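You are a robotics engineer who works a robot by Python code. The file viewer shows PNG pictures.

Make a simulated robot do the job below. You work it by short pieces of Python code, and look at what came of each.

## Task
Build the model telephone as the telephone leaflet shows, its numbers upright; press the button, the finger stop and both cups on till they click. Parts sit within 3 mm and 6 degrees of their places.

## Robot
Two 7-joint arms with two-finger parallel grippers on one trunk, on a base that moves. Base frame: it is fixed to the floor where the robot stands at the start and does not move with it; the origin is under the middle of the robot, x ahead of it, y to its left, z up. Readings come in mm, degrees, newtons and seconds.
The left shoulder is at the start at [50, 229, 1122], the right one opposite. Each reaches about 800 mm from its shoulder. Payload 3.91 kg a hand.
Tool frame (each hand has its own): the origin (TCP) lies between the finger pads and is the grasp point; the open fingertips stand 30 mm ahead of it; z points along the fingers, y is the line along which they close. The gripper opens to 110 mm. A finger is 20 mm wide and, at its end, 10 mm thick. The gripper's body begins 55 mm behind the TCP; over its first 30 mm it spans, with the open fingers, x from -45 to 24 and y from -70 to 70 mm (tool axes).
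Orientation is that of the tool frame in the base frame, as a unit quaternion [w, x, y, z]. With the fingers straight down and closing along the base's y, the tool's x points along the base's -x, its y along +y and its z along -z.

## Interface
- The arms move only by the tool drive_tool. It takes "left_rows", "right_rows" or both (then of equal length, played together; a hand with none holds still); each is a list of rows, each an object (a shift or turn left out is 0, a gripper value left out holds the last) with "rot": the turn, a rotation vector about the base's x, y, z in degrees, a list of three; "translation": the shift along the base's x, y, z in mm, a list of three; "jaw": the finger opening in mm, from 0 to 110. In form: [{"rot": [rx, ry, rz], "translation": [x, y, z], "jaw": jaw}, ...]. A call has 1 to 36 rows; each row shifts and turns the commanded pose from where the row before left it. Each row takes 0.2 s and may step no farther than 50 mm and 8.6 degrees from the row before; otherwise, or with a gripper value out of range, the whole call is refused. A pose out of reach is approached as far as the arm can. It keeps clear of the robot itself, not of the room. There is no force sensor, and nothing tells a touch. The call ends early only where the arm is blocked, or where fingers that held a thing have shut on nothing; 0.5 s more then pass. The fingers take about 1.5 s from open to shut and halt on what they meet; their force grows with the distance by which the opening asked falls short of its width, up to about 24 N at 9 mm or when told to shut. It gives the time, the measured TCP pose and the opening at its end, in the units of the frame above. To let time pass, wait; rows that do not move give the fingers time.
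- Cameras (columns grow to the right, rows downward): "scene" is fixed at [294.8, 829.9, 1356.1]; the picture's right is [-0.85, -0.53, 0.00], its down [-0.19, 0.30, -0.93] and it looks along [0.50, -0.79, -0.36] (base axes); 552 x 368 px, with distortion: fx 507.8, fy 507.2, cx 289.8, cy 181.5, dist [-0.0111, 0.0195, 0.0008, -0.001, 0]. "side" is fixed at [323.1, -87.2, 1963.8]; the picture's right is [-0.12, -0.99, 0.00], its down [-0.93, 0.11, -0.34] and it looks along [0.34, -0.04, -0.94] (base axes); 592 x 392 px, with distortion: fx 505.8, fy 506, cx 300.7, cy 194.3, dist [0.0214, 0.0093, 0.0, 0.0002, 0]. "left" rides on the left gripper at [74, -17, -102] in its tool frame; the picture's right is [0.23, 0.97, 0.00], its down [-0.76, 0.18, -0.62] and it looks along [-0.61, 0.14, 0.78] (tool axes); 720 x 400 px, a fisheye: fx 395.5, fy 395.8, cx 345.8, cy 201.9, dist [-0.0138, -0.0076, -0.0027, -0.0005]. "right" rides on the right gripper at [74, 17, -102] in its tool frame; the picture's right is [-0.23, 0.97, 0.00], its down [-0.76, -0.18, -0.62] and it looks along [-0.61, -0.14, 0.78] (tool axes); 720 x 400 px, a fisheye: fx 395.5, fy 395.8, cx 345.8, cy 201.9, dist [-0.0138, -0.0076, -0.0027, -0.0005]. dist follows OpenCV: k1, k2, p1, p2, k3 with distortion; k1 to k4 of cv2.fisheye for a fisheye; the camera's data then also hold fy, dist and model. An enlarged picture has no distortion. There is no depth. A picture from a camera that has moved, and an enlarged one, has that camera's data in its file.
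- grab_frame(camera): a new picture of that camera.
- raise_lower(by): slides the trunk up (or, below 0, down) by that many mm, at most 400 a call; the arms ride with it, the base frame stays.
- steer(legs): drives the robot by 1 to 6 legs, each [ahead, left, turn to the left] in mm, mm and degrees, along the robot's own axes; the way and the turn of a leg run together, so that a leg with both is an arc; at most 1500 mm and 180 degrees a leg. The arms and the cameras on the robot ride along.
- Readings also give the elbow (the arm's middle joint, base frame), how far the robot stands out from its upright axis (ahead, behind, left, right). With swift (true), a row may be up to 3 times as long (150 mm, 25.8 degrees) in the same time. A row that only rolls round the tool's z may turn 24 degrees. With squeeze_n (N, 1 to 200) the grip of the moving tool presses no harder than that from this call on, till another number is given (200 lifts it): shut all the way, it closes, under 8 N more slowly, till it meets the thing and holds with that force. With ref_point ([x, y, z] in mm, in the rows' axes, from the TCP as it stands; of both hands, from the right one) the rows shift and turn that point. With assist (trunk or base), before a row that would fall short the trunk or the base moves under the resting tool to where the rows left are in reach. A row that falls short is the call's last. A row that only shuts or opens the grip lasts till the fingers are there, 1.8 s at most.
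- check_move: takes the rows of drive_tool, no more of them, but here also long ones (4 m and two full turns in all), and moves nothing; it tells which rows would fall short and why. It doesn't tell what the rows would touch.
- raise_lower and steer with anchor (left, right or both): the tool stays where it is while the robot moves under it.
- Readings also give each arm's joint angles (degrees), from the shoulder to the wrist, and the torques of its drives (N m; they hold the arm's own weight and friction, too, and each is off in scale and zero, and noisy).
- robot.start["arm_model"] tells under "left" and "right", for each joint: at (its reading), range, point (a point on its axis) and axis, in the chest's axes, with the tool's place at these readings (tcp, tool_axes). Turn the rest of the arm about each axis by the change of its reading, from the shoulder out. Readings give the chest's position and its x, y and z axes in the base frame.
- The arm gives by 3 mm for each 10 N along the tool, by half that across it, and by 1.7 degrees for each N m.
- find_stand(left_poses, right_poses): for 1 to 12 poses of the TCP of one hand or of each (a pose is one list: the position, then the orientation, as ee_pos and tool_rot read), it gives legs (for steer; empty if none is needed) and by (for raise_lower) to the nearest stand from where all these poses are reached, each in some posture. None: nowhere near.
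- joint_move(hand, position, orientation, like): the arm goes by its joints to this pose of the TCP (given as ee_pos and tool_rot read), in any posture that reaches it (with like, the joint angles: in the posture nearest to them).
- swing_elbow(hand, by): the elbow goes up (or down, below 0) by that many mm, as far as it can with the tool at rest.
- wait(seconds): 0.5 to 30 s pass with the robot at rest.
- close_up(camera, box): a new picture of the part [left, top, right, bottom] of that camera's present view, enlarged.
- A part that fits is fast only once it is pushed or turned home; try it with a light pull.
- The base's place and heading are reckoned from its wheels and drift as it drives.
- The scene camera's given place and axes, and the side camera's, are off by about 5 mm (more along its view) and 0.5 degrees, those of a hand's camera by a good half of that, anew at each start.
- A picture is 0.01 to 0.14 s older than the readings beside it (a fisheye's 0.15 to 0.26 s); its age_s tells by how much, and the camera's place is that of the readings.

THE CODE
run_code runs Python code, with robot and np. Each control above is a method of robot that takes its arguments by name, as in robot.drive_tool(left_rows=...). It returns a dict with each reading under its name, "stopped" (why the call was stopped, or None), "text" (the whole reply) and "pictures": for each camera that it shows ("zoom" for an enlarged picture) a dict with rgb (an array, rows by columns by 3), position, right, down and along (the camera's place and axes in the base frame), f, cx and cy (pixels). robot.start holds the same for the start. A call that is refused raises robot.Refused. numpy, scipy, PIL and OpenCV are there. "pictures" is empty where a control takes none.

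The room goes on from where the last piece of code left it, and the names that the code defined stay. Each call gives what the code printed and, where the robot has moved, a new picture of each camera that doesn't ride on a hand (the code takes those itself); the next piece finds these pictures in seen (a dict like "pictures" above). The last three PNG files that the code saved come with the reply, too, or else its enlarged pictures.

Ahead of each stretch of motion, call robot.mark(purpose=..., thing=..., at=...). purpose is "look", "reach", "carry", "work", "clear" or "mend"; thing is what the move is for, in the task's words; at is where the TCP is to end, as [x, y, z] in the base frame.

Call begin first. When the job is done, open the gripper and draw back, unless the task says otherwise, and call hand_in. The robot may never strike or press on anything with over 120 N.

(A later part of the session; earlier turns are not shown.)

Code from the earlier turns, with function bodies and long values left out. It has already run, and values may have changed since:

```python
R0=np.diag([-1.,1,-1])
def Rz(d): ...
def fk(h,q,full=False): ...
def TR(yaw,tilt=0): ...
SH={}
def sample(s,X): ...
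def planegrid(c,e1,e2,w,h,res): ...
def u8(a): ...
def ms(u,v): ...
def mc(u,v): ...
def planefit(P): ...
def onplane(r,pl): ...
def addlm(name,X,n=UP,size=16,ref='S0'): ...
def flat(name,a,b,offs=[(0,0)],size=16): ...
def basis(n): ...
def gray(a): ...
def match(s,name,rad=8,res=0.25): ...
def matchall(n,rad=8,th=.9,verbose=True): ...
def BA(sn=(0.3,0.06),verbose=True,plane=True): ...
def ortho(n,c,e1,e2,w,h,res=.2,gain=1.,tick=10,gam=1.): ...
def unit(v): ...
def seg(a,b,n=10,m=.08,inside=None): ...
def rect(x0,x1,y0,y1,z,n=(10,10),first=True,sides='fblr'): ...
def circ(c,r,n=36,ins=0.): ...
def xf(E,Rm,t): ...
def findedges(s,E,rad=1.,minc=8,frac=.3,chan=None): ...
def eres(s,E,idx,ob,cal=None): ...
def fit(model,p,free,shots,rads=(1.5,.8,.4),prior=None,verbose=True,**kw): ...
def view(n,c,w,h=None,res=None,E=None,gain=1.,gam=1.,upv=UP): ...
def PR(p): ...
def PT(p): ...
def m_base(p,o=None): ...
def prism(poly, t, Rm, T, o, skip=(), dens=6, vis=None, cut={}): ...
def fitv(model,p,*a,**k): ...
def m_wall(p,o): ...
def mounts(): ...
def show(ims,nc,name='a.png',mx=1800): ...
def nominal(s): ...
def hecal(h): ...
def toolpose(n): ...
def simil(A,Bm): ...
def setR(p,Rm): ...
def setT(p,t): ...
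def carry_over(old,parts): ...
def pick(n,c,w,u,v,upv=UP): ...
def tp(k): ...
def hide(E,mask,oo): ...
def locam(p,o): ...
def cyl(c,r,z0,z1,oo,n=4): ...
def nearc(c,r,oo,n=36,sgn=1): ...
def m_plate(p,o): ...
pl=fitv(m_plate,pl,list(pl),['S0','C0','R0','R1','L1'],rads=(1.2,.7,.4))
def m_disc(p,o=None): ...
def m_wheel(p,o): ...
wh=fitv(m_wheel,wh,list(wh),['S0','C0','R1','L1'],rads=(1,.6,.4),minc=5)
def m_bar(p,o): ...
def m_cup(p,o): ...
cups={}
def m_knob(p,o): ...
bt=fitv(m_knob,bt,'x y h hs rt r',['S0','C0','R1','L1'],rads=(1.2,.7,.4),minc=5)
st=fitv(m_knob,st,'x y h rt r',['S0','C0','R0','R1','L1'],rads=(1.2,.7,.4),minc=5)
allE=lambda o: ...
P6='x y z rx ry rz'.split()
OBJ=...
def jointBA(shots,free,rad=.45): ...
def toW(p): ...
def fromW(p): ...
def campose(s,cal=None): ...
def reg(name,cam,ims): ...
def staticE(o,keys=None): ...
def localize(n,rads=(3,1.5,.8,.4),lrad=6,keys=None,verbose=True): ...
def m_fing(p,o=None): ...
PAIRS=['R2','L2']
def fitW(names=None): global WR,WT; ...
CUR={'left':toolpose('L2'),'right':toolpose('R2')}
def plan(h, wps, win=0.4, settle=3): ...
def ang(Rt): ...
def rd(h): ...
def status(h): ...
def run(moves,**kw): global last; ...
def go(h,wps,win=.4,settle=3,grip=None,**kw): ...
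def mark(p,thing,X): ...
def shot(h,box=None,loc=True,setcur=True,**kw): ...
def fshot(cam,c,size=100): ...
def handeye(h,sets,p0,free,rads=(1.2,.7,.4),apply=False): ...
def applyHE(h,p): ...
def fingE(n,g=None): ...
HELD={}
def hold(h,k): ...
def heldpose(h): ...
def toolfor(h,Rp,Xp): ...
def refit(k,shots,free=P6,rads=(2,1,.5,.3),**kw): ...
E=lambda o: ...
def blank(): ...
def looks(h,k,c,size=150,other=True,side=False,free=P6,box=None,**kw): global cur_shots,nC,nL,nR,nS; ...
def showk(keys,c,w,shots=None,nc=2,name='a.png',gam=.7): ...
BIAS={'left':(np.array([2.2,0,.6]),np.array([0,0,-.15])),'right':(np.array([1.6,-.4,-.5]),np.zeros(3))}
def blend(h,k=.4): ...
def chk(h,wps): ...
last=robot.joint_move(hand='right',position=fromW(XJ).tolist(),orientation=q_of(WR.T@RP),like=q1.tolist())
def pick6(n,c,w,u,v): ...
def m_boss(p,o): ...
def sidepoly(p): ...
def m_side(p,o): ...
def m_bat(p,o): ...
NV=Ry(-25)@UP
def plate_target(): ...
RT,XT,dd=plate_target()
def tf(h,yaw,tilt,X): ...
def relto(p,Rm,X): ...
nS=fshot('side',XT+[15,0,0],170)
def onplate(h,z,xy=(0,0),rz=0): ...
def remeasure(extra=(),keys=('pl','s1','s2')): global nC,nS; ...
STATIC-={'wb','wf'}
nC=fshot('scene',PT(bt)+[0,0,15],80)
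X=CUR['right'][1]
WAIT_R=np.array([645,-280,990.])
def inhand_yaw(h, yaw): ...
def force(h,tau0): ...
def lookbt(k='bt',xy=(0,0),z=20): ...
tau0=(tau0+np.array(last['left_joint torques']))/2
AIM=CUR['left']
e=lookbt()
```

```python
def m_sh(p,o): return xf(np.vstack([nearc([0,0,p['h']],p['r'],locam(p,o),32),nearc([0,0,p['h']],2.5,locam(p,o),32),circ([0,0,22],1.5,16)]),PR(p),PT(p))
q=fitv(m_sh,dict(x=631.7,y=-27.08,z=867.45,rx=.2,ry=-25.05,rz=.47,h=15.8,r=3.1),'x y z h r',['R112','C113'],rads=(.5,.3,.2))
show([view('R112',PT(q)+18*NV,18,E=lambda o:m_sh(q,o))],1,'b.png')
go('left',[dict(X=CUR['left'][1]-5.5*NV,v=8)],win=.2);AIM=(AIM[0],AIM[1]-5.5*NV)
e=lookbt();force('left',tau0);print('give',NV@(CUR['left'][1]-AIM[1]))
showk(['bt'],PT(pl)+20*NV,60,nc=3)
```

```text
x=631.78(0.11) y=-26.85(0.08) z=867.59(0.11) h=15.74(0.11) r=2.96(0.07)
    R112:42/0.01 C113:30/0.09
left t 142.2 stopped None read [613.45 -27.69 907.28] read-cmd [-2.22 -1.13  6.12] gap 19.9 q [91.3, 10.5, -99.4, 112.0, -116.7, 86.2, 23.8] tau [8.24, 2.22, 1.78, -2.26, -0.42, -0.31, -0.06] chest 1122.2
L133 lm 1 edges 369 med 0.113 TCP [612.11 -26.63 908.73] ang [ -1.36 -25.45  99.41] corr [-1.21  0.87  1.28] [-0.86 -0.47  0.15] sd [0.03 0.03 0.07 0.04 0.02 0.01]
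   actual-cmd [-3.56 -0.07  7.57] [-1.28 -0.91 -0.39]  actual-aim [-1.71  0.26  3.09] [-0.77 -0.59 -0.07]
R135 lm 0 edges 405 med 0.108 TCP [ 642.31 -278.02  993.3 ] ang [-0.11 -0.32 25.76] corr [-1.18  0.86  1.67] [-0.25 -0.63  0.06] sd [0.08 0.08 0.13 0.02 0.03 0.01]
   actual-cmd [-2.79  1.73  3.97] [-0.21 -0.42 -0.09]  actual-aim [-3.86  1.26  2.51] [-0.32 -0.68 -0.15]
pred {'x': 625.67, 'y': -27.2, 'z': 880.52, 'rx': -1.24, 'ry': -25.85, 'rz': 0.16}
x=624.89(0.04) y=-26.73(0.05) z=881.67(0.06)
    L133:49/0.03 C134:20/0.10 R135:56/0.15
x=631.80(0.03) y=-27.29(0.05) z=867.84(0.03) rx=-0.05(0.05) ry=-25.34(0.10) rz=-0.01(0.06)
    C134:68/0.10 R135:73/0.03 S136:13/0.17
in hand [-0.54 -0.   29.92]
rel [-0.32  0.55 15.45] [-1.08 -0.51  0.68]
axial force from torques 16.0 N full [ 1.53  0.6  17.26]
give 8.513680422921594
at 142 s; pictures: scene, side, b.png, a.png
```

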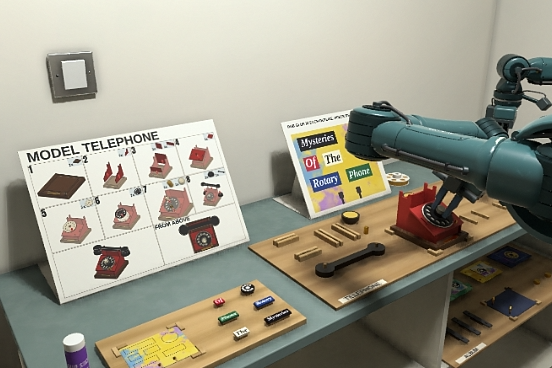

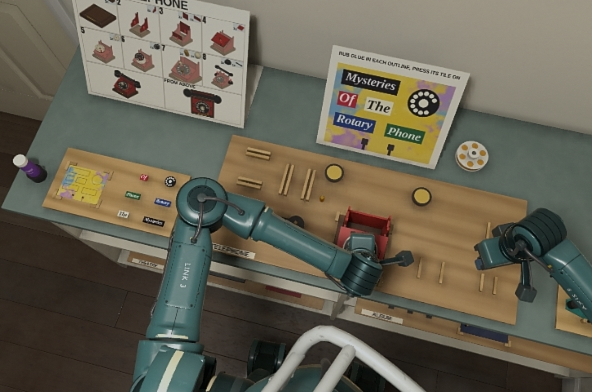

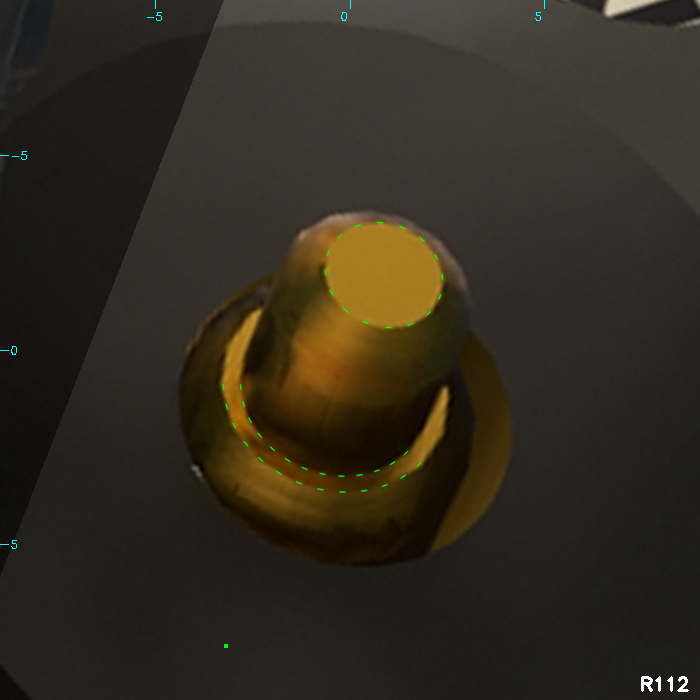

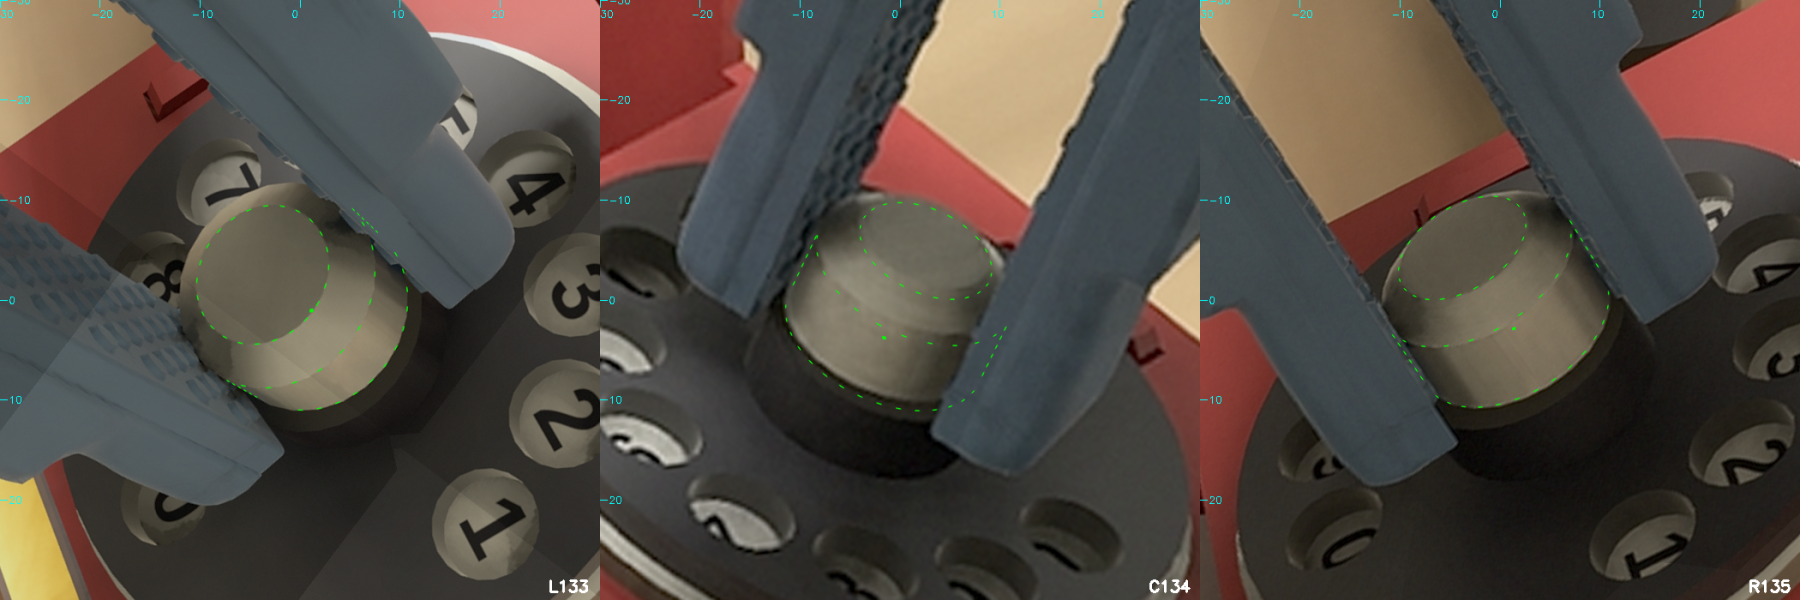

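```python
CUR['left']=AIM;PL0=dict(pl,x=631.7,y=-27.1,z=867.55,rx=.2,ry=-25.03,rz=.4)
mark('work','button',AIM[1]+10.3*NV)
go('left',[dict(X=AIM[1]+10.3*NV,v=12)],win=.2);AIM=CUR['left']
nC=fshot('scene',XT+10*NV,130);nR=shot('right',[300,0,720,230],setcur=False,keys=STATIC-{'pl','wh'})
for dz in(0,2):
    q=dict(PL0);setT(q,PT(PL0)+dz*NV);q=fitv(m_plate,q,P6,[nC,nR],rads=(1,.5,.3));relto(q,PR(PL0),PT(PL0))
setR(bt,PR(PL0));setT(bt,PT(PL0)+18*NV);refit('bt',[nC,nR],'x y z',minc=5,rads=(1.5,.8,.3));relto(bt,PR(PL0),PT(PL0))
show([view(n,XT+5*NV,130,E=lambda o:np.vstack([m_plate(PL0,o),m_knob(bt,o)]),gam=.7) for n in[nC,nR]],2)
```

```text
left t 144.1 stopped None read [611.61 -26.78 908.98] read-cmd [ 0.29 -0.22 -1.52] gap 19.9 q [91.6, 10.5, -99.0, 112.5, -116.0, 86.8, 24.0] tau [12.59, 0.19, 6.29, 0.32, -0.34, -0.03, 0.01] chest 1121.5
R138 lm 0 edges 291 med 0.063 TCP [ 647.18 -279.08  990.97] ang [ 0.13  0.34 25.94] corr [ 2.34 -0.53 -1.01] [-0.01  0.08  0.19] sd [0.07 0.04 0.08 0.01 0.03 0.01]
   actual-cmd [2.09 0.68 1.65] [0.02 0.25 0.1 ]  actual-aim [1.01 0.21 0.19] [-0.09 -0.02  0.03]
x=630.93(0.04) y=-27.28(0.04) z=869.41(0.04) rx=0.32(0.04) ry=-24.35(0.09) rz=0.22(0.05)
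    C137:64/0.13 R138:82/0.03
rel [ 0.09 -0.17  2.02] [ 0.12  0.67 -0.23]
x=630.91(0.03) y=-27.35(0.03) z=869.48(0.03) rx=0.33(0.03) ry=-24.53(0.08) rz=0.20(0.05)
    C137:70/0.14 R138:82/0.03
rel [ 0.1  -0.25  2.09] [ 0.12  0.5  -0.25]
x=624.29(0.05) y=-27.50(0.05) z=883.87(0.04)
    C137:44/0.07 R138:57/0.08
rel [ 0.19 -0.34 17.92] [0. 0. 0.]
at 144 s; pictures: scene, side, a.png
```

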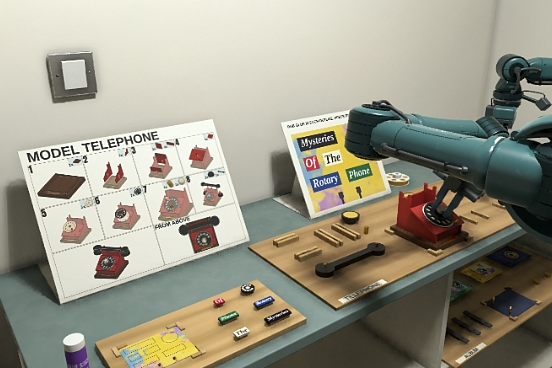

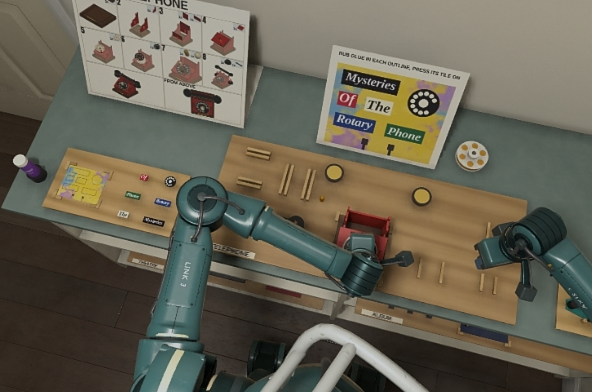

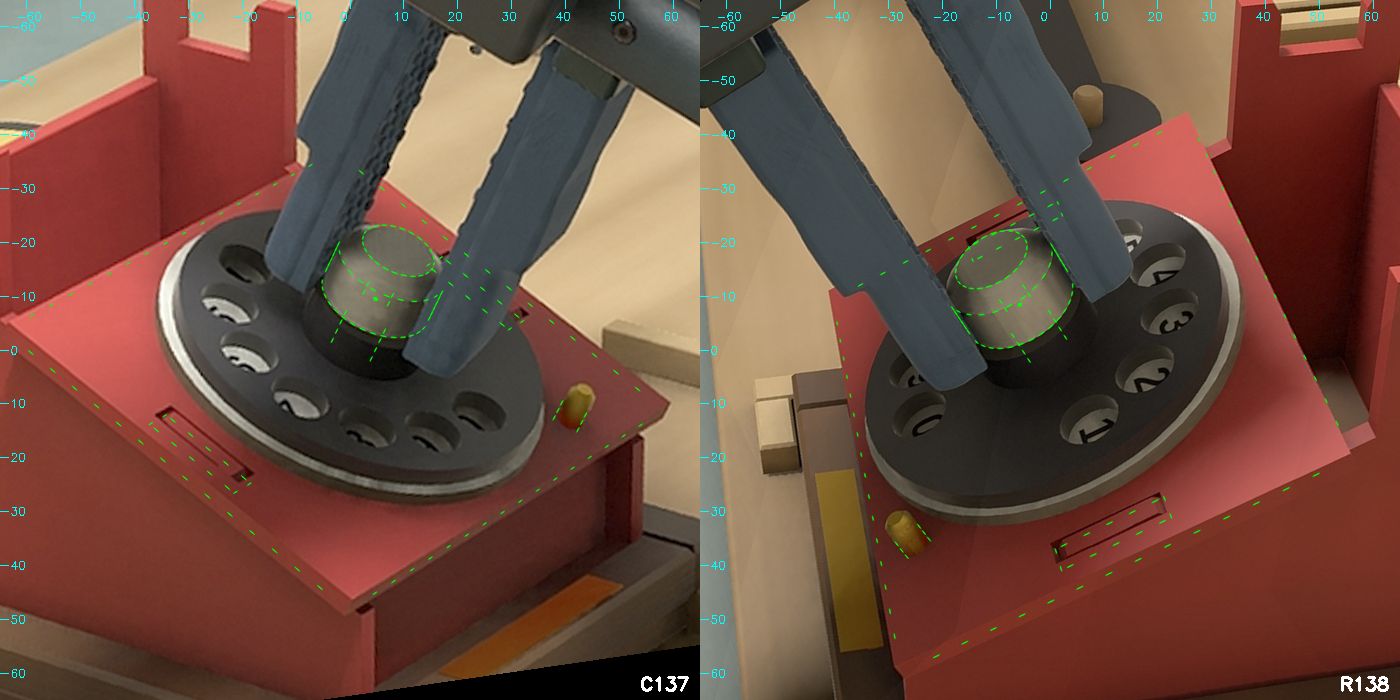

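```python
X=CUR['left'][1]-2.6*NV
mark('clear','button',X+50*NV)
go('left',[dict(X=X,v=10)],win=.2,grip=32,settle=0)
RS=TR(70);GS=PT(st)+[0,0,37]+RS@[3,0,0]
mark('reach','finger stop',GS)
go('left',[dict(X=X+50*NV,v=100),dict(X=[660,80,975],R=TR(82,10),v=180,jaw=26),dict(X=GS+[0,0,85],R=RS,v=180),dict(X=GS+[0,0,15],v=100)])
pl.update(PL0);remeasure(keys=('pl','s1','s2'));refit('wh',[nC,nS],rads=(1.5,.8,.3),minc=5);relto(wh,PR(pl),PT(pl))
nR=shot('right',[180,0,720,250]);refit('pl',[nC,nS,nR],rads=(.8,.3))
setR(bt,PR(pl));setT(bt,PT(pl)+16*NV);refit('bt',[nC,nS,nR],'x y z',minc=5,rads=(1,.5,.3));relto(bt,PR(pl),PT(pl));STATIC.add('bt')
nC=fshot('scene',PT(st)+[0,0,15],80);refit('st',[nC],'x y',rads=(1.5,.8,.4),minc=5,prior=dict(x=.3,y=.3))
nL=shot('left');PAIRS.append(nL)
show([view(n,PT(st)+[0,0,15],100,E=lambda o:np.vstack([staticE(o),fingE(nL)]),gam=.7) for n in[nL,nC]],2)
```

```text
left t 145.4 stopped None read [611.95 -27.4  908.38] read-cmd [-0.47 -0.84  0.24] gap 32.0 q [91.4, 10.7, -99.2, 112.5, -116.3, 86.6, 23.9] tau [12.98, 0.59, 6.2, -0.31, -0.41, 0.05, -0.01] chest 1121.5
left t 149.1 stopped None read [746.85  81.38 860.88] read-cmd [ 1.    0.46 -1.16] gap 26.1 q [84.5, 19.7, -94.7, 74.9, -93.3, 82.3, -54.6] tau [16.73, 0.98, 6.0, 0.5, 0.03, -0.12, -0.02] chest 1121.5
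x=631.90(0.03) y=-27.44(0.04) z=867.55(0.03) rx=0.10(0.04) ry=-25.11(0.06) rz=0.25(0.04)
    C139:83/0.02 S140:94/0.06
x=652.30(0.06) y=17.46(0.06) z=815.89(0.04) rx=0.01(0.06) ry=-0.03(0.05) rz=-0.01(0.03)
    C139:93/0.02 S140:95/0.06
x=652.63(0.08) y=-72.54(0.16) z=815.88(0.06) rx=-0.10(0.14) ry=0.02(0.07) rz=-0.06(0.11)
    C139:58/0.03 S140:96/0.07
x=650.37(0.02) y=-27.29(0.03) rz=-0.01(0.03)
    C139:66/0.04 S140:93/0.04
x=628.48(0.02) y=-27.66(0.03) z=873.62(0.03) rx=0.20(0.07) ry=-25.05(0.06) rz=0.02(0.07)
    C139:172/0.04 S140:148/0.05
rel [-0.52 -0.21  6.95] [ 0.09  0.06 -0.27]
R141 lm 1 edges 689 med 0.041 TCP [ 646.34 -279.19  990.57] ang [ 0.15  0.31 25.87] corr [ 1.6  -0.61 -1.2 ] [0.01 0.03 0.13] sd [0.04 0.02 0.03 0.01 0.02 0.  ]
   actual-cmd [1.25 0.56 1.25] [0.04 0.21 0.02]  actual-aim [ 0.17  0.09 -0.21] [-0.06 -0.05 -0.04]
x=631.91(0.02) y=-27.46(0.03) z=867.54(0.02) rx=0.12(0.03) ry=-25.07(0.05) rz=0.25(0.03)
    C139:83/0.03 S140:94/0.06 R141:80/0.04
x=625.17(0.02) y=-27.51(0.02) z=881.94(0.02)
    C139:57/0.03 S140:50/0.03 R141:60/0.03
rel [ 0.   -0.01 15.9 ] [-0. -0. -0.]
x=747.23(0.08) y=82.85(0.08)
    C142:44/0.08
L143 lm 3 edges 227 med 0.026 TCP [747.2   81.84 862.  ] ang [ 0.14  0.01 69.84] corr [-1.49  0.65  2.27] [ 0.21 -0.06  0.23] sd [0.04 0.02 0.04 0.02 0.03 0.02]
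   actual-cmd [ 1.34  0.92 -0.03] [ 0.1  -0.04 -0.31]  actual-aim [1.08 1.57 0.  ] [ 0.14  0.01 -0.16]
at 149 s; pictures: scene, side, a.png
```

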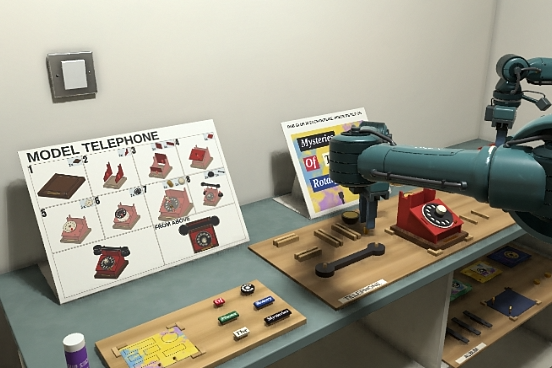

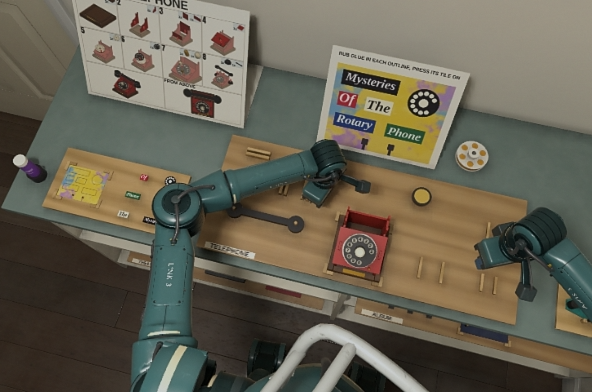

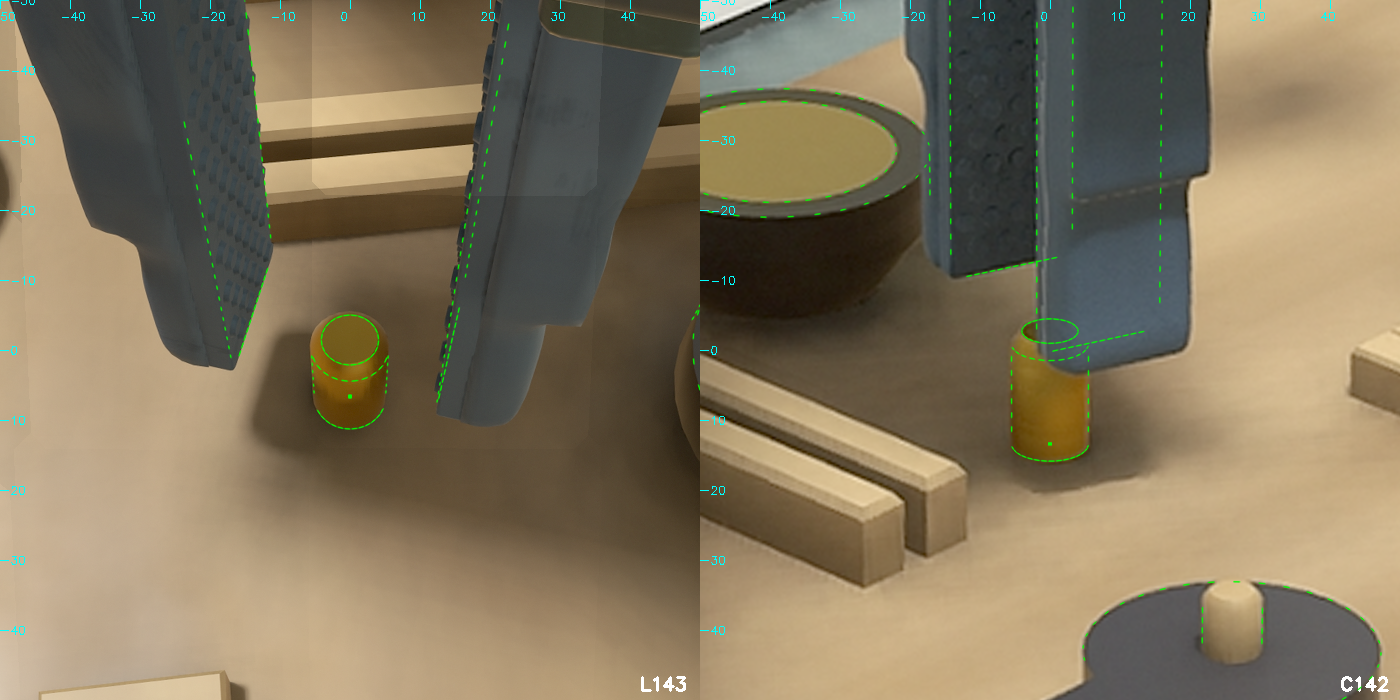

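```python
st.update(x=747.15,y=83.05);BIAS['left']=(np.array([.6,0,.3]),np.array([0,0,-.2]));blend('left',.3)
go('left',[dict(X=GS+[0,0,10],R=RS,v=25),dict(X=GS+[0,0,-.3],v=30)],grip=0,settle=2)
nL=shot('left',[120,0,600,220]);hold('left','st');print(HELD['left'][2]);inhand_yaw('left',40)
PIN=(pl['px'],pl['py']);X=CUR['left'][1]
mark('carry','finger stop',onplate('left',0,PIN)['X']);BIAS['left']=(np.array([.3,-.7,.2]),np.array([0,0,-.2]));blend('left',.8)
go('left',[dict(X=X+[0,0,60],v=110),dict(tf('left',18,12,[655,78,922]),v=170),dict(tf('left',4,23,[588,-20,925]),v=170),dict(onplate('left',50,PIN),v=130),dict(onplate('left',13.5,PIN),v=70)])
e=lookbt('st',PIN,15);PAIRS.append(cur_shots[0])
refit('st',cur_shots,'x y z rx ry',minc=5,rads=(.6,.3,.2),prior=dict(rx=1,ry=1));XP=PT(pl)+PR(pl)@[*PIN,0];relto(st,PR(pl),XP)
showk(['st','pl'],XP+15*NV,60,nc=3)
```

```text
left t 151.2 stopped None read [744.63  79.9  846.68] read-cmd [-0.37  0.27  0.04] gap 10.2 q [83.1, 19.3, -95.4, 74.7, -94.3, 80.9, -53.8] tau [16.13, 0.02, 6.0, 0.37, 0.08, -0.08, 0.0] chest 1121.5
L144 lm 1 edges 145 med 0.022 TCP [744.92  80.07 847.22] ang [ 0.13  0.03 70.38] corr [-0.58  0.33  1.21] [ 0.31 -0.01  0.19] sd [0.06 0.02 0.05 0.06 0.04 0.03]
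   actual-cmd [-0.08  0.44  0.59] [0.2  0.01 0.1 ]  actual-aim [-1.2  -0.21  0.52] [0.13 0.03 0.38]
[-3.48 -1.14 37.22]
left t 155.6 stopped None read [577.38 -57.01 896.48] read-cmd [ 1.1   0.24 -0.79] gap 10.2 q [93.0, 2.5, -102.8, 112.2, -115.3, 86.4, -27.2] tau [11.85, 0.25, 6.05, -0.52, -0.39, 0.02, -0.03] chest 1123.7
L145 lm 2 edges 443 med 0.034 TCP [576.88 -57.15 897.69] ang [  0.24 -24.95  40.07] corr [-1.79  1.12  0.14] [ 0.06 -0.2   0.21] sd [0.03 0.03 0.04 0.01 0.01 0.01]
   actual-cmd [0.61 0.09 0.42] [ 0.18  0.14 -0.34]  actual-aim [0.39 0.57 0.15] [ 0.08  0.16 -0.22]
R147 lm 0 edges 596 med 0.038 TCP [ 646.34 -279.13  990.5 ] ang [ 0.15  0.28 25.88] corr [ 1.57 -0.44 -1.17] [0.01 0.   0.14] sd [0.04 0.04 0.06 0.01 0.02 0.01]
   actual-cmd [1.25 0.62 1.18] [0.04 0.18 0.03]  actual-aim [ 0.    0.06 -0.07] [ 0.   -0.03  0.01]
pred {'x': 595.67, 'y': -55.65, 'z': 865.39, 'rx': 0.1, 'ry': -24.91, 'rz': 0.0}
x=595.30(0.09) y=-54.64(0.07) z=865.00(0.09)
    L145:38/0.04 C146:12/0.15 R147:4/0.18
x=631.93(0.02) y=-27.45(0.03) z=867.53(0.02) rx=0.15(0.03) ry=-25.04(0.06) rz=0.24(0.04)
    C146:71/0.03 R147:66/0.03 S148:70/0.08
in hand [-3.75 -0.05 37.42]
rel [-0.19  1.53 13.28] [-0.04  0.13 -0.21]
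x=595.08(0.10) y=-54.45(0.13) z=864.76(0.09) rx=0.53(0.46) ry=-23.79(0.28)
    L145:38/0.02 C146:6/0.07 R147:3/0.13
rel [-0.49  1.72 13.15] [ 0.36  1.25 -0.39]
at 156 s; pictures: scene, side, a.png
```

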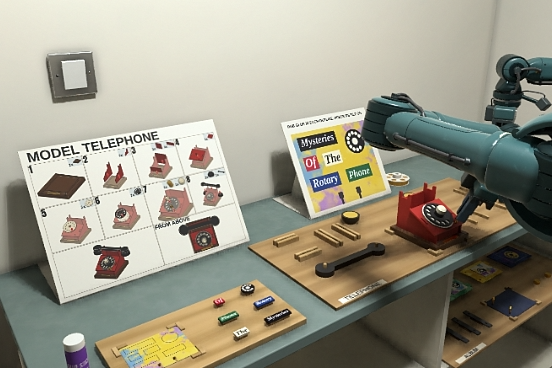

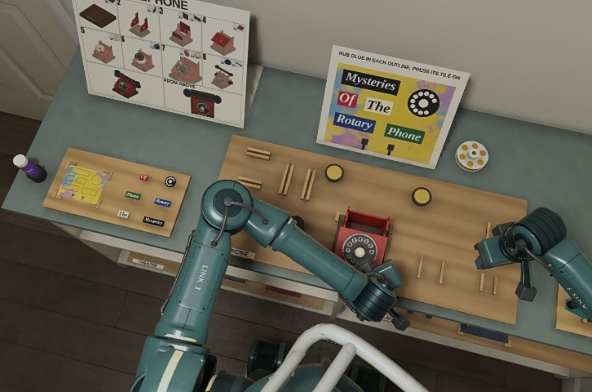

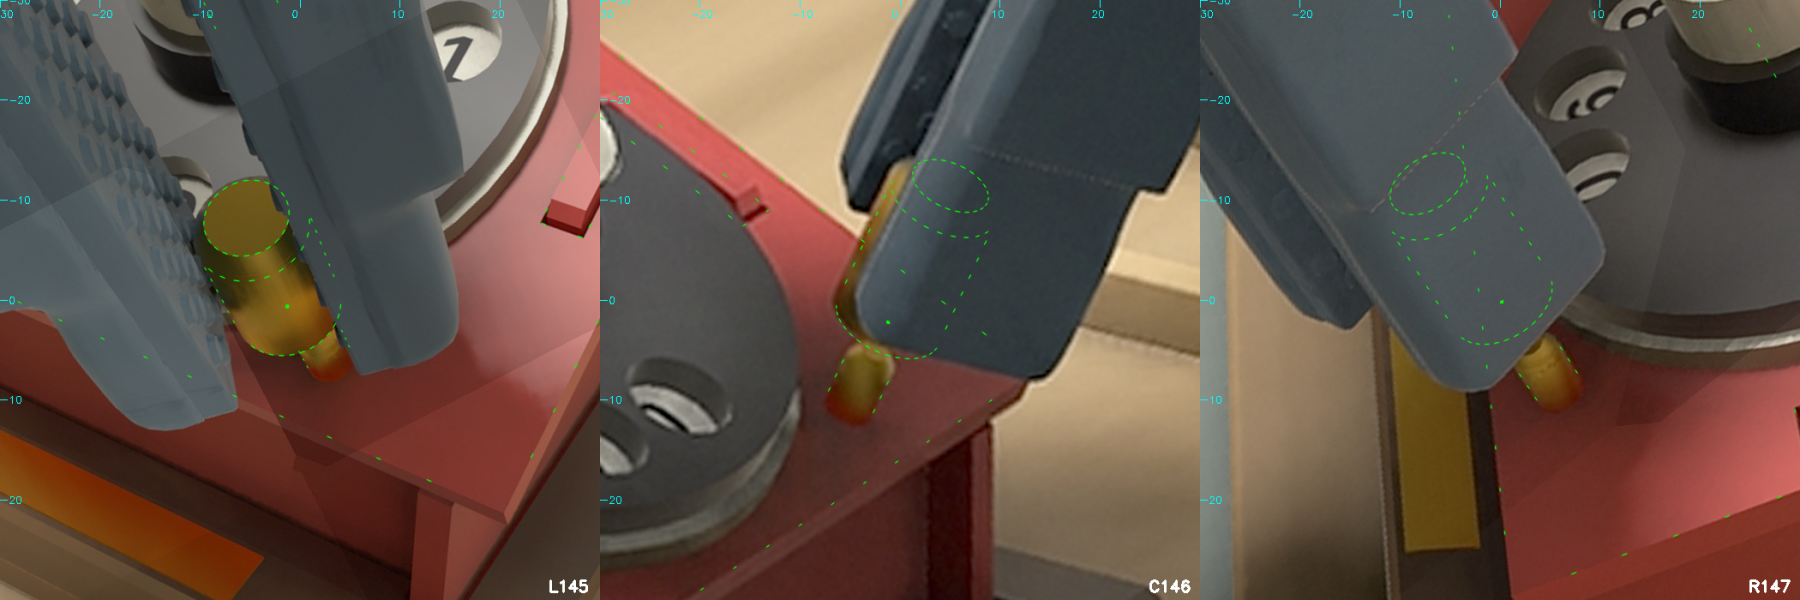

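```python
HELD['left']=('st',HELD['left'][1],np.array([-3.65,-.03,37.3]))
def lookst():
    global cur_shots,XP
    nC=fshot('scene',XT,120);nS=fshot('side',XT,120);refit('pl',[nC,nS],rads=(1,.5,.3),verbose=False)
    for k,z in(('wh',7),('bt',15.9)): refit(k,[nC,nS],'x y z',rads=(1,.5,.3),minc=5,verbose=False)
    nL=shot('left',rads=(3,2,1.2,.8,.5,.35));cur_shots=[nL,nC,nS];heldpose('left');XP=PT(pl)+PR(pl)@[*PIN,0]
    return relto(st,PR(pl),XP)
blend('left',.3)
go('left',[dict(onplate('left',9.4,PIN),v=10)],win=.2)
e=lookst();tau0=np.array(last['left_joint torques'])
if np.linalg.norm(e[:2])<1.1:
    blend('left',.3)
    go('left',[dict(onplate('left',8.4,PIN),T=.3),dict(onplate('left',4.5,PIN),v=8)],win=.2)
    e=lookst();force('left',tau0)
showk(['st'],XP+10*NV,60,nc=3)
```

```text
left t 157.1 stopped None read [579.22 -58.77 893.78] read-cmd [ 0.96 -0.25 -0.01] gap 10.2 q [92.6, 2.2, -103.1, 111.5, -115.6, 86.3, -26.8] tau [12.45, 0.65, 6.08, -0.14, -0.38, 0.07, 0.01] chest 1123.7
L151 lm 2 edges 395 med 0.034 TCP [579.02 -58.87 894.32] ang [  0.5  -24.95  40.64] corr [-0.95  0.97  0.36] [ 0.05 -0.16  0.28] sd [0.03 0.03 0.04 0.01 0.01 0.01]
   actual-cmd [ 0.77 -0.35  0.52] [0.19 0.22 0.01]  actual-aim [ 0.25 -0.2   0.17] [0.07 0.12 0.31]
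rel [ 0.2  -0.    9.43] [0.22 0.09 0.24]
left t 158.8 stopped None read [582.34 -59.41 889.28] read-cmd [ 2.11 -1.17 -0.03] gap 10.2 q [92.3, 2.3, -103.6, 111.1, -116.2, 85.6, -27.5] tau [12.31, 0.18, 5.94, 0.09, -0.4, 0.1, -0.01] chest 1123.7
L154 lm 2 edges 392 med 0.037 TCP [581.37 -58.96 890.11] ang [  0.29 -24.96  40.1 ] corr [-0.24 -0.64  0.  ] [ 0.15 -0.14  0.17] sd [0.03 0.03 0.04 0.01 0.01 0.01]
   actual-cmd [ 1.14 -0.72  0.8 ] [ 0.25  0.24 -0.22]  actual-aim [ 0.51 -0.27  0.37] [ 0.12  0.09 -0.17]
rel [ 0.48 -0.17  4.68] [ 0.01  0.11 -0.28]
axial force from torques 0.1 N full [-0.07  0.06  0.06]
at 159 s; pictures: scene, side, a.png
```

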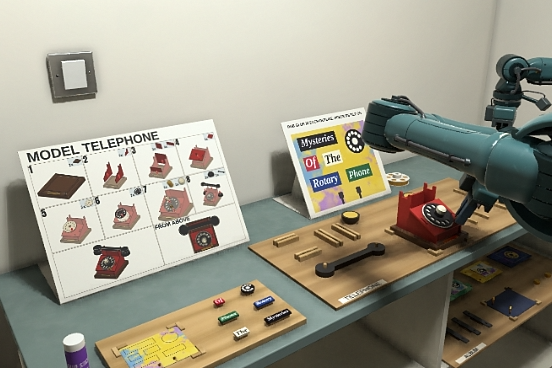

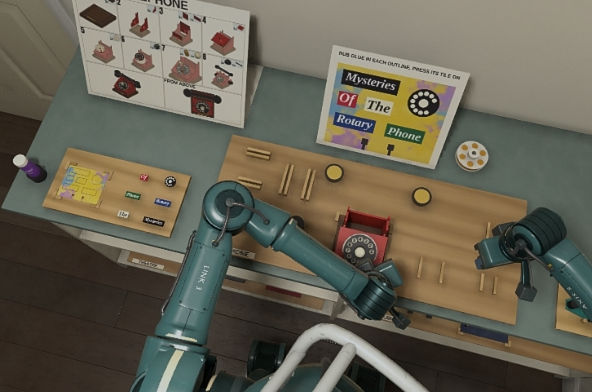

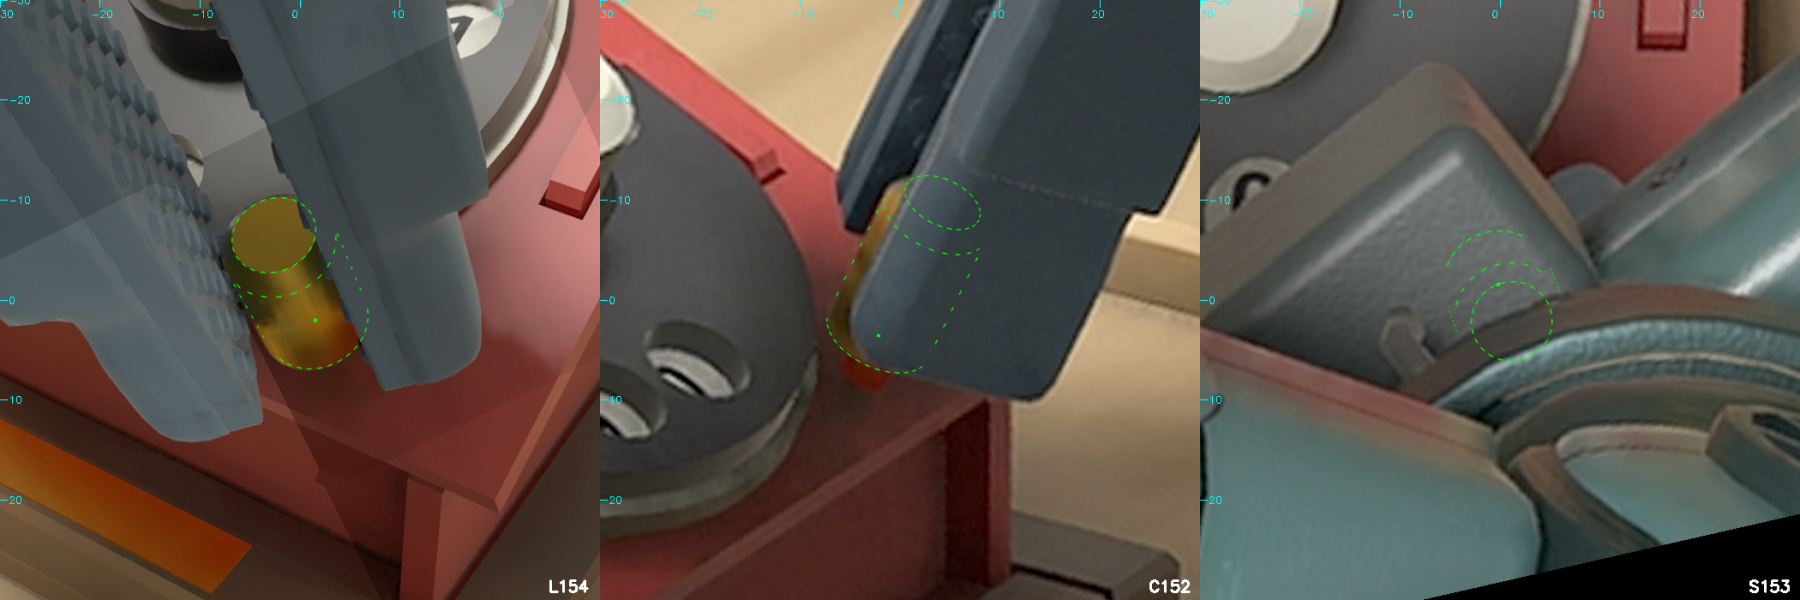

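```python
tau0=(tau0+np.array(last['left_joint torques']))/2;PL0=dict(pl)
mark('work','finger stop',onplate('left',0,PIN)['X'])
go('left',[dict(onplate('left',2,(PIN[0]+.1,PIN[1])),v=8),dict(onplate('left',-8.5,(PIN[0]+.1,PIN[1])),v=10)],win=.2);AIM=CUR['left']
e=lookst();force('left',tau0);print('give',NV@(CUR['left'][1]-AIM[1]))
def inhand(n,k,t0,dzs=(0,-1,-2,-3)):
    Rt,X=toolpose(n);m,p=OBJ[k];Rr=HELD[SH[n]['cam']][1]
    def mod(q,o):
        r=dict(p);setR(r,Rt@Rr);setT(r,X+Rt@PT(q));r['vis']=(Rt@Rr,X+Rt@t0);return m(r,o)
    return [fit(mod,dict(x=t0[0],y=t0[1],z=t0[2]+dz),'x y z',[n],rads=(.8,.4,.2),minc=5,prior=dict(y=.1,x=.5)) for dz in dzs]
qs=inhand(cur_shots[0],'st',HELD['left'][2])
showk(['st'],XP+10*NV,60,cur_shots[:2])
```

```text
left t 161.1 stopped None read [583.46 -60.38 882.28] read-cmd [-1.95 -2.33  5.1 ] gap 10.2 q [91.5, 2.2, -104.5, 110.5, -117.7, 84.8, -27.1] tau [8.74, 1.77, 2.28, -1.94, -0.17, -0.14, 0.05] chest 1123.2
L157 lm 1 edges 315 med 0.033 TCP [583.93 -59.16 883.54] ang [  0.1  -25.44  40.47] corr [-1.28 -0.06  0.11] [ 0.17 -0.13  0.24] sd [0.05 0.04 0.05 0.02 0.02 0.01]
   actual-cmd [-1.48 -1.1   6.36] [ 0.03 -0.13 -0.14]  actual-aim [-2.62 -0.38  5.56] [-0.22 -0.37  0.09]
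rel [-0.07 -0.17 -1.63] [-0.47  0.18  0.19]
axial force from torques 14.1 N full [ 1.33  0.33 14.46]
give 6.148963011167194
x=-3.37(0.24) y=-0.02(0.07) z=35.10(0.41)
    L157:42/0.02
x=-3.37(0.24) y=-0.02(0.07) z=35.10(0.41)
    L157:42/0.02
x=-3.37(0.25) y=-0.02(0.07) z=35.10(0.41)
    L157:42/0.02
x=-3.37(0.24) y=-0.02(0.07) z=35.10(0.41)
    L157:42/0.02
at 161 s; pictures: scene, side, a.png
```

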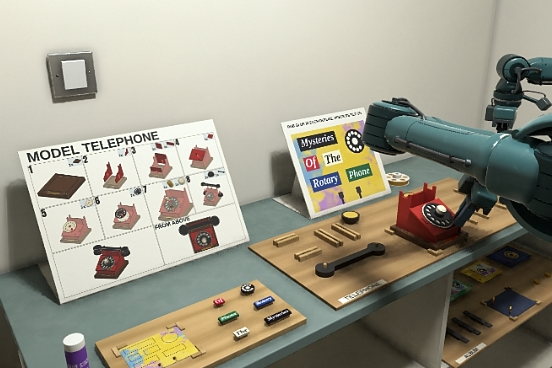

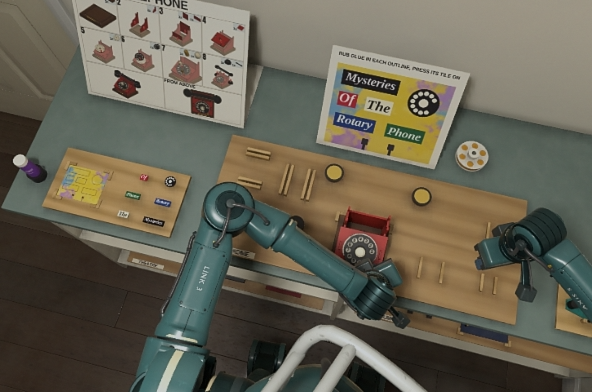

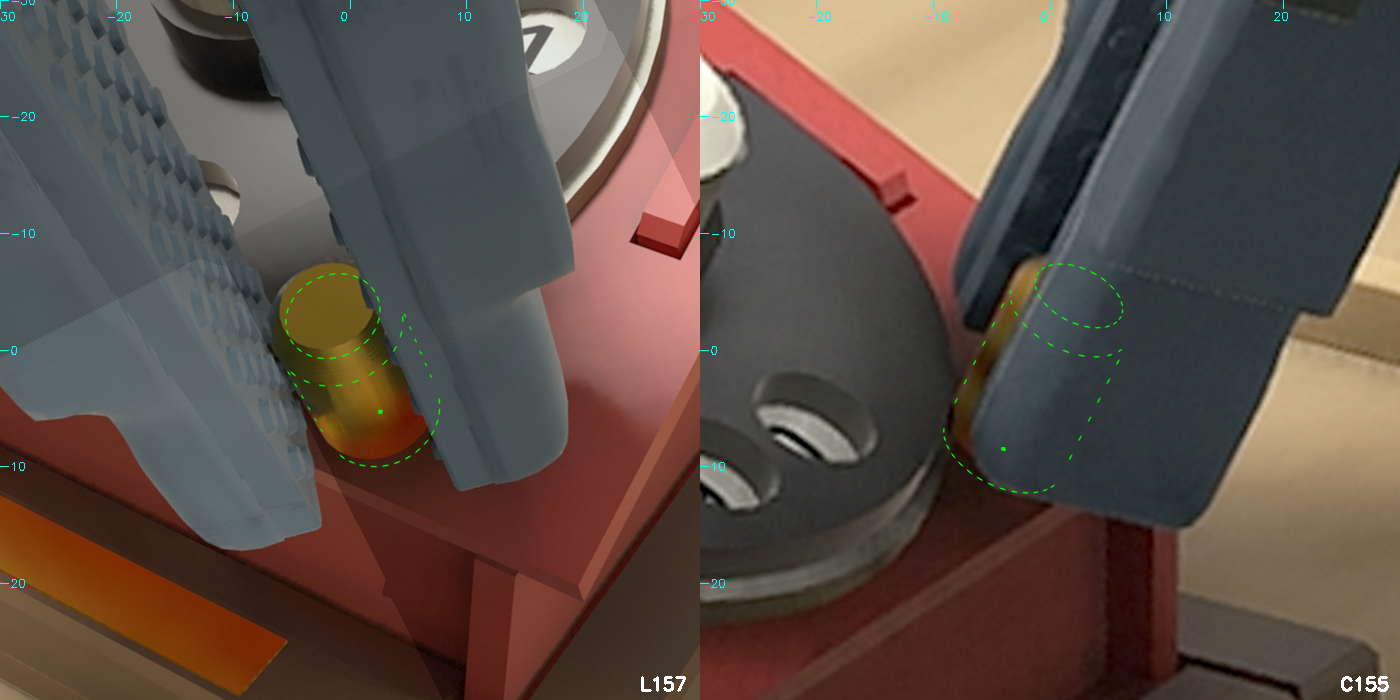

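```python
CUR['left']=AIM
mark('work','finger stop',AIM[1]+8.2*NV)
go('left',[dict(X=AIM[1]+8.2*NV,v=12)],win=.2);AIM=CUR['left']
nC=fshot('scene',XT+10*NV,130);nS=fshot('side',XT,130);nR=shot('right',[300,0,720,230],setcur=False,keys=STATIC-{'pl','wh','bt'})
for dz in(0,1.5):
    q=dict(PL0);setT(q,PT(PL0)+dz*NV);q=fitv(m_plate,q,P6,[nC,nR,nS],rads=(1.5,1,.5,.3));relto(q,PR(PL0),PT(PL0))
    print('pin lift',NV@(PT(q)+PR(q)@[*PIN,0]-PT(PL0)-PR(PL0)@[*PIN,0]))
show([view(n,XT+5*NV,130,E=lambda o:m_plate(PL0,o),gam=.7) for n in[nC,nR]],2)
```

```text
left t 162.8 stopped None read [582.32 -58.78 884.38] read-cmd [ 0.37 -0.73 -0.23] gap 10.2 q [91.8, 2.2, -104.3, 110.9, -117.1, 85.3, -26.9] tau [12.1, 0.73, 5.93, -0.16, -0.22, -0.09, 0.0] chest 1124.3
R160 lm 0 edges 303 med 0.076 TCP [ 649.01 -279.29  989.77] ang [ 0.29  1.02 25.92] corr [ 4.17 -0.75 -2.11] [0.15 0.75 0.17] sd [0.06 0.04 0.11 0.01 0.03 0.01]
   actual-cmd [3.92 0.46 0.45] [0.18 0.92 0.07]  actual-aim [ 2.67 -0.1  -0.8 ] [0.14 0.71 0.05]
x=632.29(0.05) y=-27.55(0.04) z=867.89(0.04) rx=-1.20(0.07) ry=-25.56(0.11) rz=-1.18(0.09)
    C158:55/0.06 R160:34/0.12 S159:45/0.13
rel [0.42 0.01 0.23] [-1.2  -0.54 -0.92]
pin lift 0.5061643733072773
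x=630.72(0.03) y=-27.58(0.04) z=869.12(0.03) rx=0.55(0.04) ry=-25.35(0.07) rz=0.29(0.05)
    C158:69/0.02 R160:48/0.20 S159:68/0.09
rel [-0.47 -0.02  2.01] [ 0.37 -0.32 -0.2 ]
pin lift 1.63339796890658
at 163 s; pictures: scene, side, a.png
```

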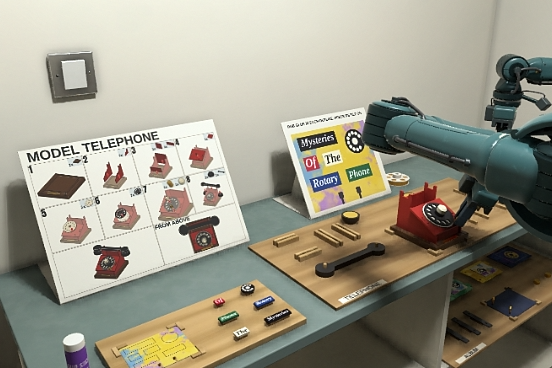

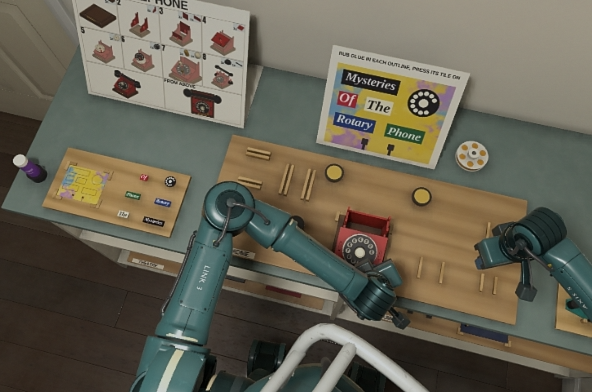

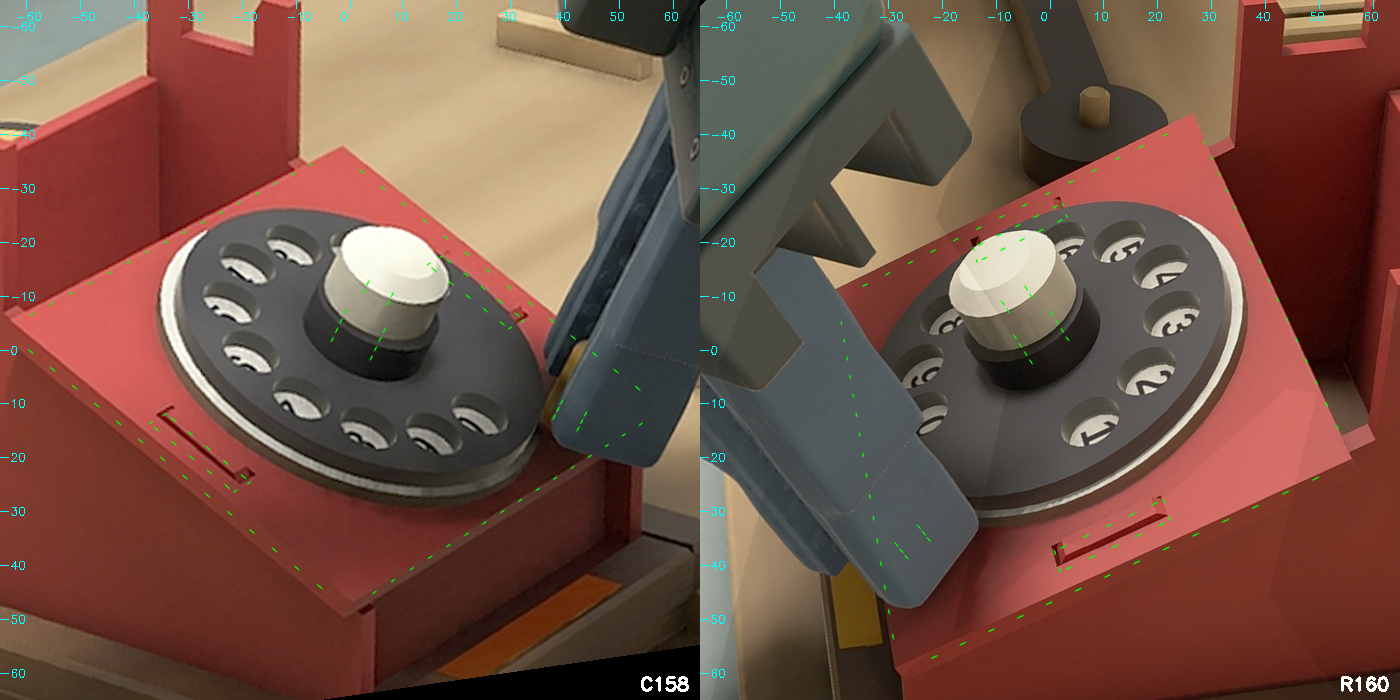

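```python
X=CUR['left'][1]-2.3*NV
mark('clear','finger stop',X+50*NV)
go('left',[dict(X=X,v=10)],win=.2,grip=22,settle=0)
cA=cups['A'];cB=cups['B'];GA=PT(cA)+[0,0,36]
mark('reach','first cup',GA)
go('left',[dict(X=X+45*NV,v=100),dict(X=[585,0,965],R=TR(52,17),v=160,jaw=60),dict(X=[690,85,978],R=TR(75,6),v=190),dict(X=GA+[0,0,90],R=TR(90),v=190),dict(X=GA+[0,0,18],v=100)])
pl.update(PL0);remeasure(keys=('pl','s1','s2'));refit('wh',[nC,nS],rads=(1.5,.8,.3),minc=5);relto(wh,PR(pl),PT(pl))
setR(bt,PR(pl));setT(bt,PT(pl)+16*NV);XP=PT(pl)+PR(pl)@[*PIN,0];setR(st,PR(pl));setT(st,XP)
nR=shot('right',[180,0,720,250]);refit('pl',[nC,nS,nR],rads=(.8,.3))
refit('bt',[nC,nS,nR],'x y z',minc=5,rads=(1,.5,.3));relto(bt,PR(pl),PT(pl))
refit('st',[nC,nS,nR],'x y z',minc=5,rads=(1,.5,.3));relto(st,PR(pl),XP);STATIC.add('st')
show([view(n,XT,150,gam=.7) for n in[nC,nS,nR]],3,'b.png')
nC=fshot('scene',PT(cA)+[0,0,15],80);q=fitv(m_cup,cA,'x y',[nC],rads=(1.5,.8,.4),minc=5)
nL=shot('left');PAIRS.append(nL)
show([view(n,PT(cA)+[0,0,15],110,E=lambda o:np.vstack([staticE(o),fingE(nL)]),gam=.7) for n in[nL,nC]],2)
```

```text
left t 164.1 stopped None read [583.59 -59.58 882.58] read-cmd [ 0.67 -1.53  0.05] gap 22.1 q [91.6, 2.2, -104.6, 110.8, -117.6, 85.0, -26.8] tau [12.31, 0.26, 6.09, -0.38, -0.28, 0.06, -0.03] chest 1124.3
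left t 168.4 stopped None read [814.69  69.55 863.69] read-cmd [-0.3  -0.37  0.49] gap 60.1 q [83.5, 6.6, -92.4, 46.5, -92.6, 83.0, -50.1] tau [18.03, 0.6, 4.62, 0.06, 0.07, -0.05, -0.03] chest 1124.3
x=631.82(0.03) y=-27.41(0.03) z=867.56(0.03) rx=0.01(0.04) ry=-25.10(0.06) rz=0.03(0.04)
    C161:75/0.02 S162:90/0.07
x=652.40(0.06) y=17.52(0.05) z=815.88(0.04) rx=0.07(0.05) ry=-0.02(0.05) rz=0.03(0.03)
    C161:91/0.02 S162:96/0.05
x=652.47(0.07) y=-72.48(0.15) z=815.87(0.04) rx=0.05(0.13) ry=-0.00(0.06) rz=-0.14(0.09)
    C161:79/0.02 S162:97/0.06
x=650.57(0.02) y=-27.28(0.03) rz=0.01(0.03)
    C161:67/0.04 S162:89/0.03
x=628.42(0.02) y=-27.61(0.03) z=873.61(0.03) rx=0.11(0.07) ry=-25.05(0.06) rz=-0.20(0.07)
    C161:173/0.04 S162:149/0.05
rel [-0.51 -0.2   6.92] [ 0.1   0.05 -0.28]
R163 lm 1 edges 711 med 0.044 TCP [ 646.33 -279.19  990.58] ang [ 0.15  0.32 25.87] corr [ 1.56 -0.51 -1.09] [0.01 0.04 0.12] sd [0.04 0.02 0.03 0.01 0.01 0.  ]
   actual-cmd [1.24 0.56 1.26] [0.04 0.22 0.02]  actual-aim [-0.01  0.    0.01] [-0.    0.01 -0.  ]
x=631.85(0.03) y=-27.44(0.03) z=867.54(0.02) rx=0.04(0.03) ry=-25.07(0.06) rz=0.05(0.04)
    C161:75/0.03 S162:90/0.07 R163:71/0.04
x=625.13(0.02) y=-27.48(0.02) z=881.94(0.02)
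    C161:57/0.03 S162:50/0.04 R163:60/0.02
rel [ 0.02 -0.03 15.89] [-0.03 -0.03 -0.  ]
x=600.97(0.03) y=-56.09(0.04) z=853.13(0.04)
    C161:44/0.06 S162:43/0.05 R163:53/0.04
rel [ 0.07 -0.08  0.02] [-0.03 -0.03 -0.  ]
x=816.21(0.05) y=69.04(0.04)
    C164:67/0.02
L165 lm 0 edges 177 med 0.036 TCP [815.73  69.3  863.55] ang [ 0.05 -0.21 89.9 ] corr [-0.65 -0.79  0.49] [ 0.24 -0.04  0.19] sd [0.03 0.05 0.08 0.04 0.03 0.02]
   actual-cmd [ 0.75 -0.63  0.35] [-0.04  0.04 -0.41]  actual-aim [-0.39  0.09 -0.45] [ 0.05 -0.21 -0.1 ]
at 168 s; pictures: scene, side, b.png, a.png
```

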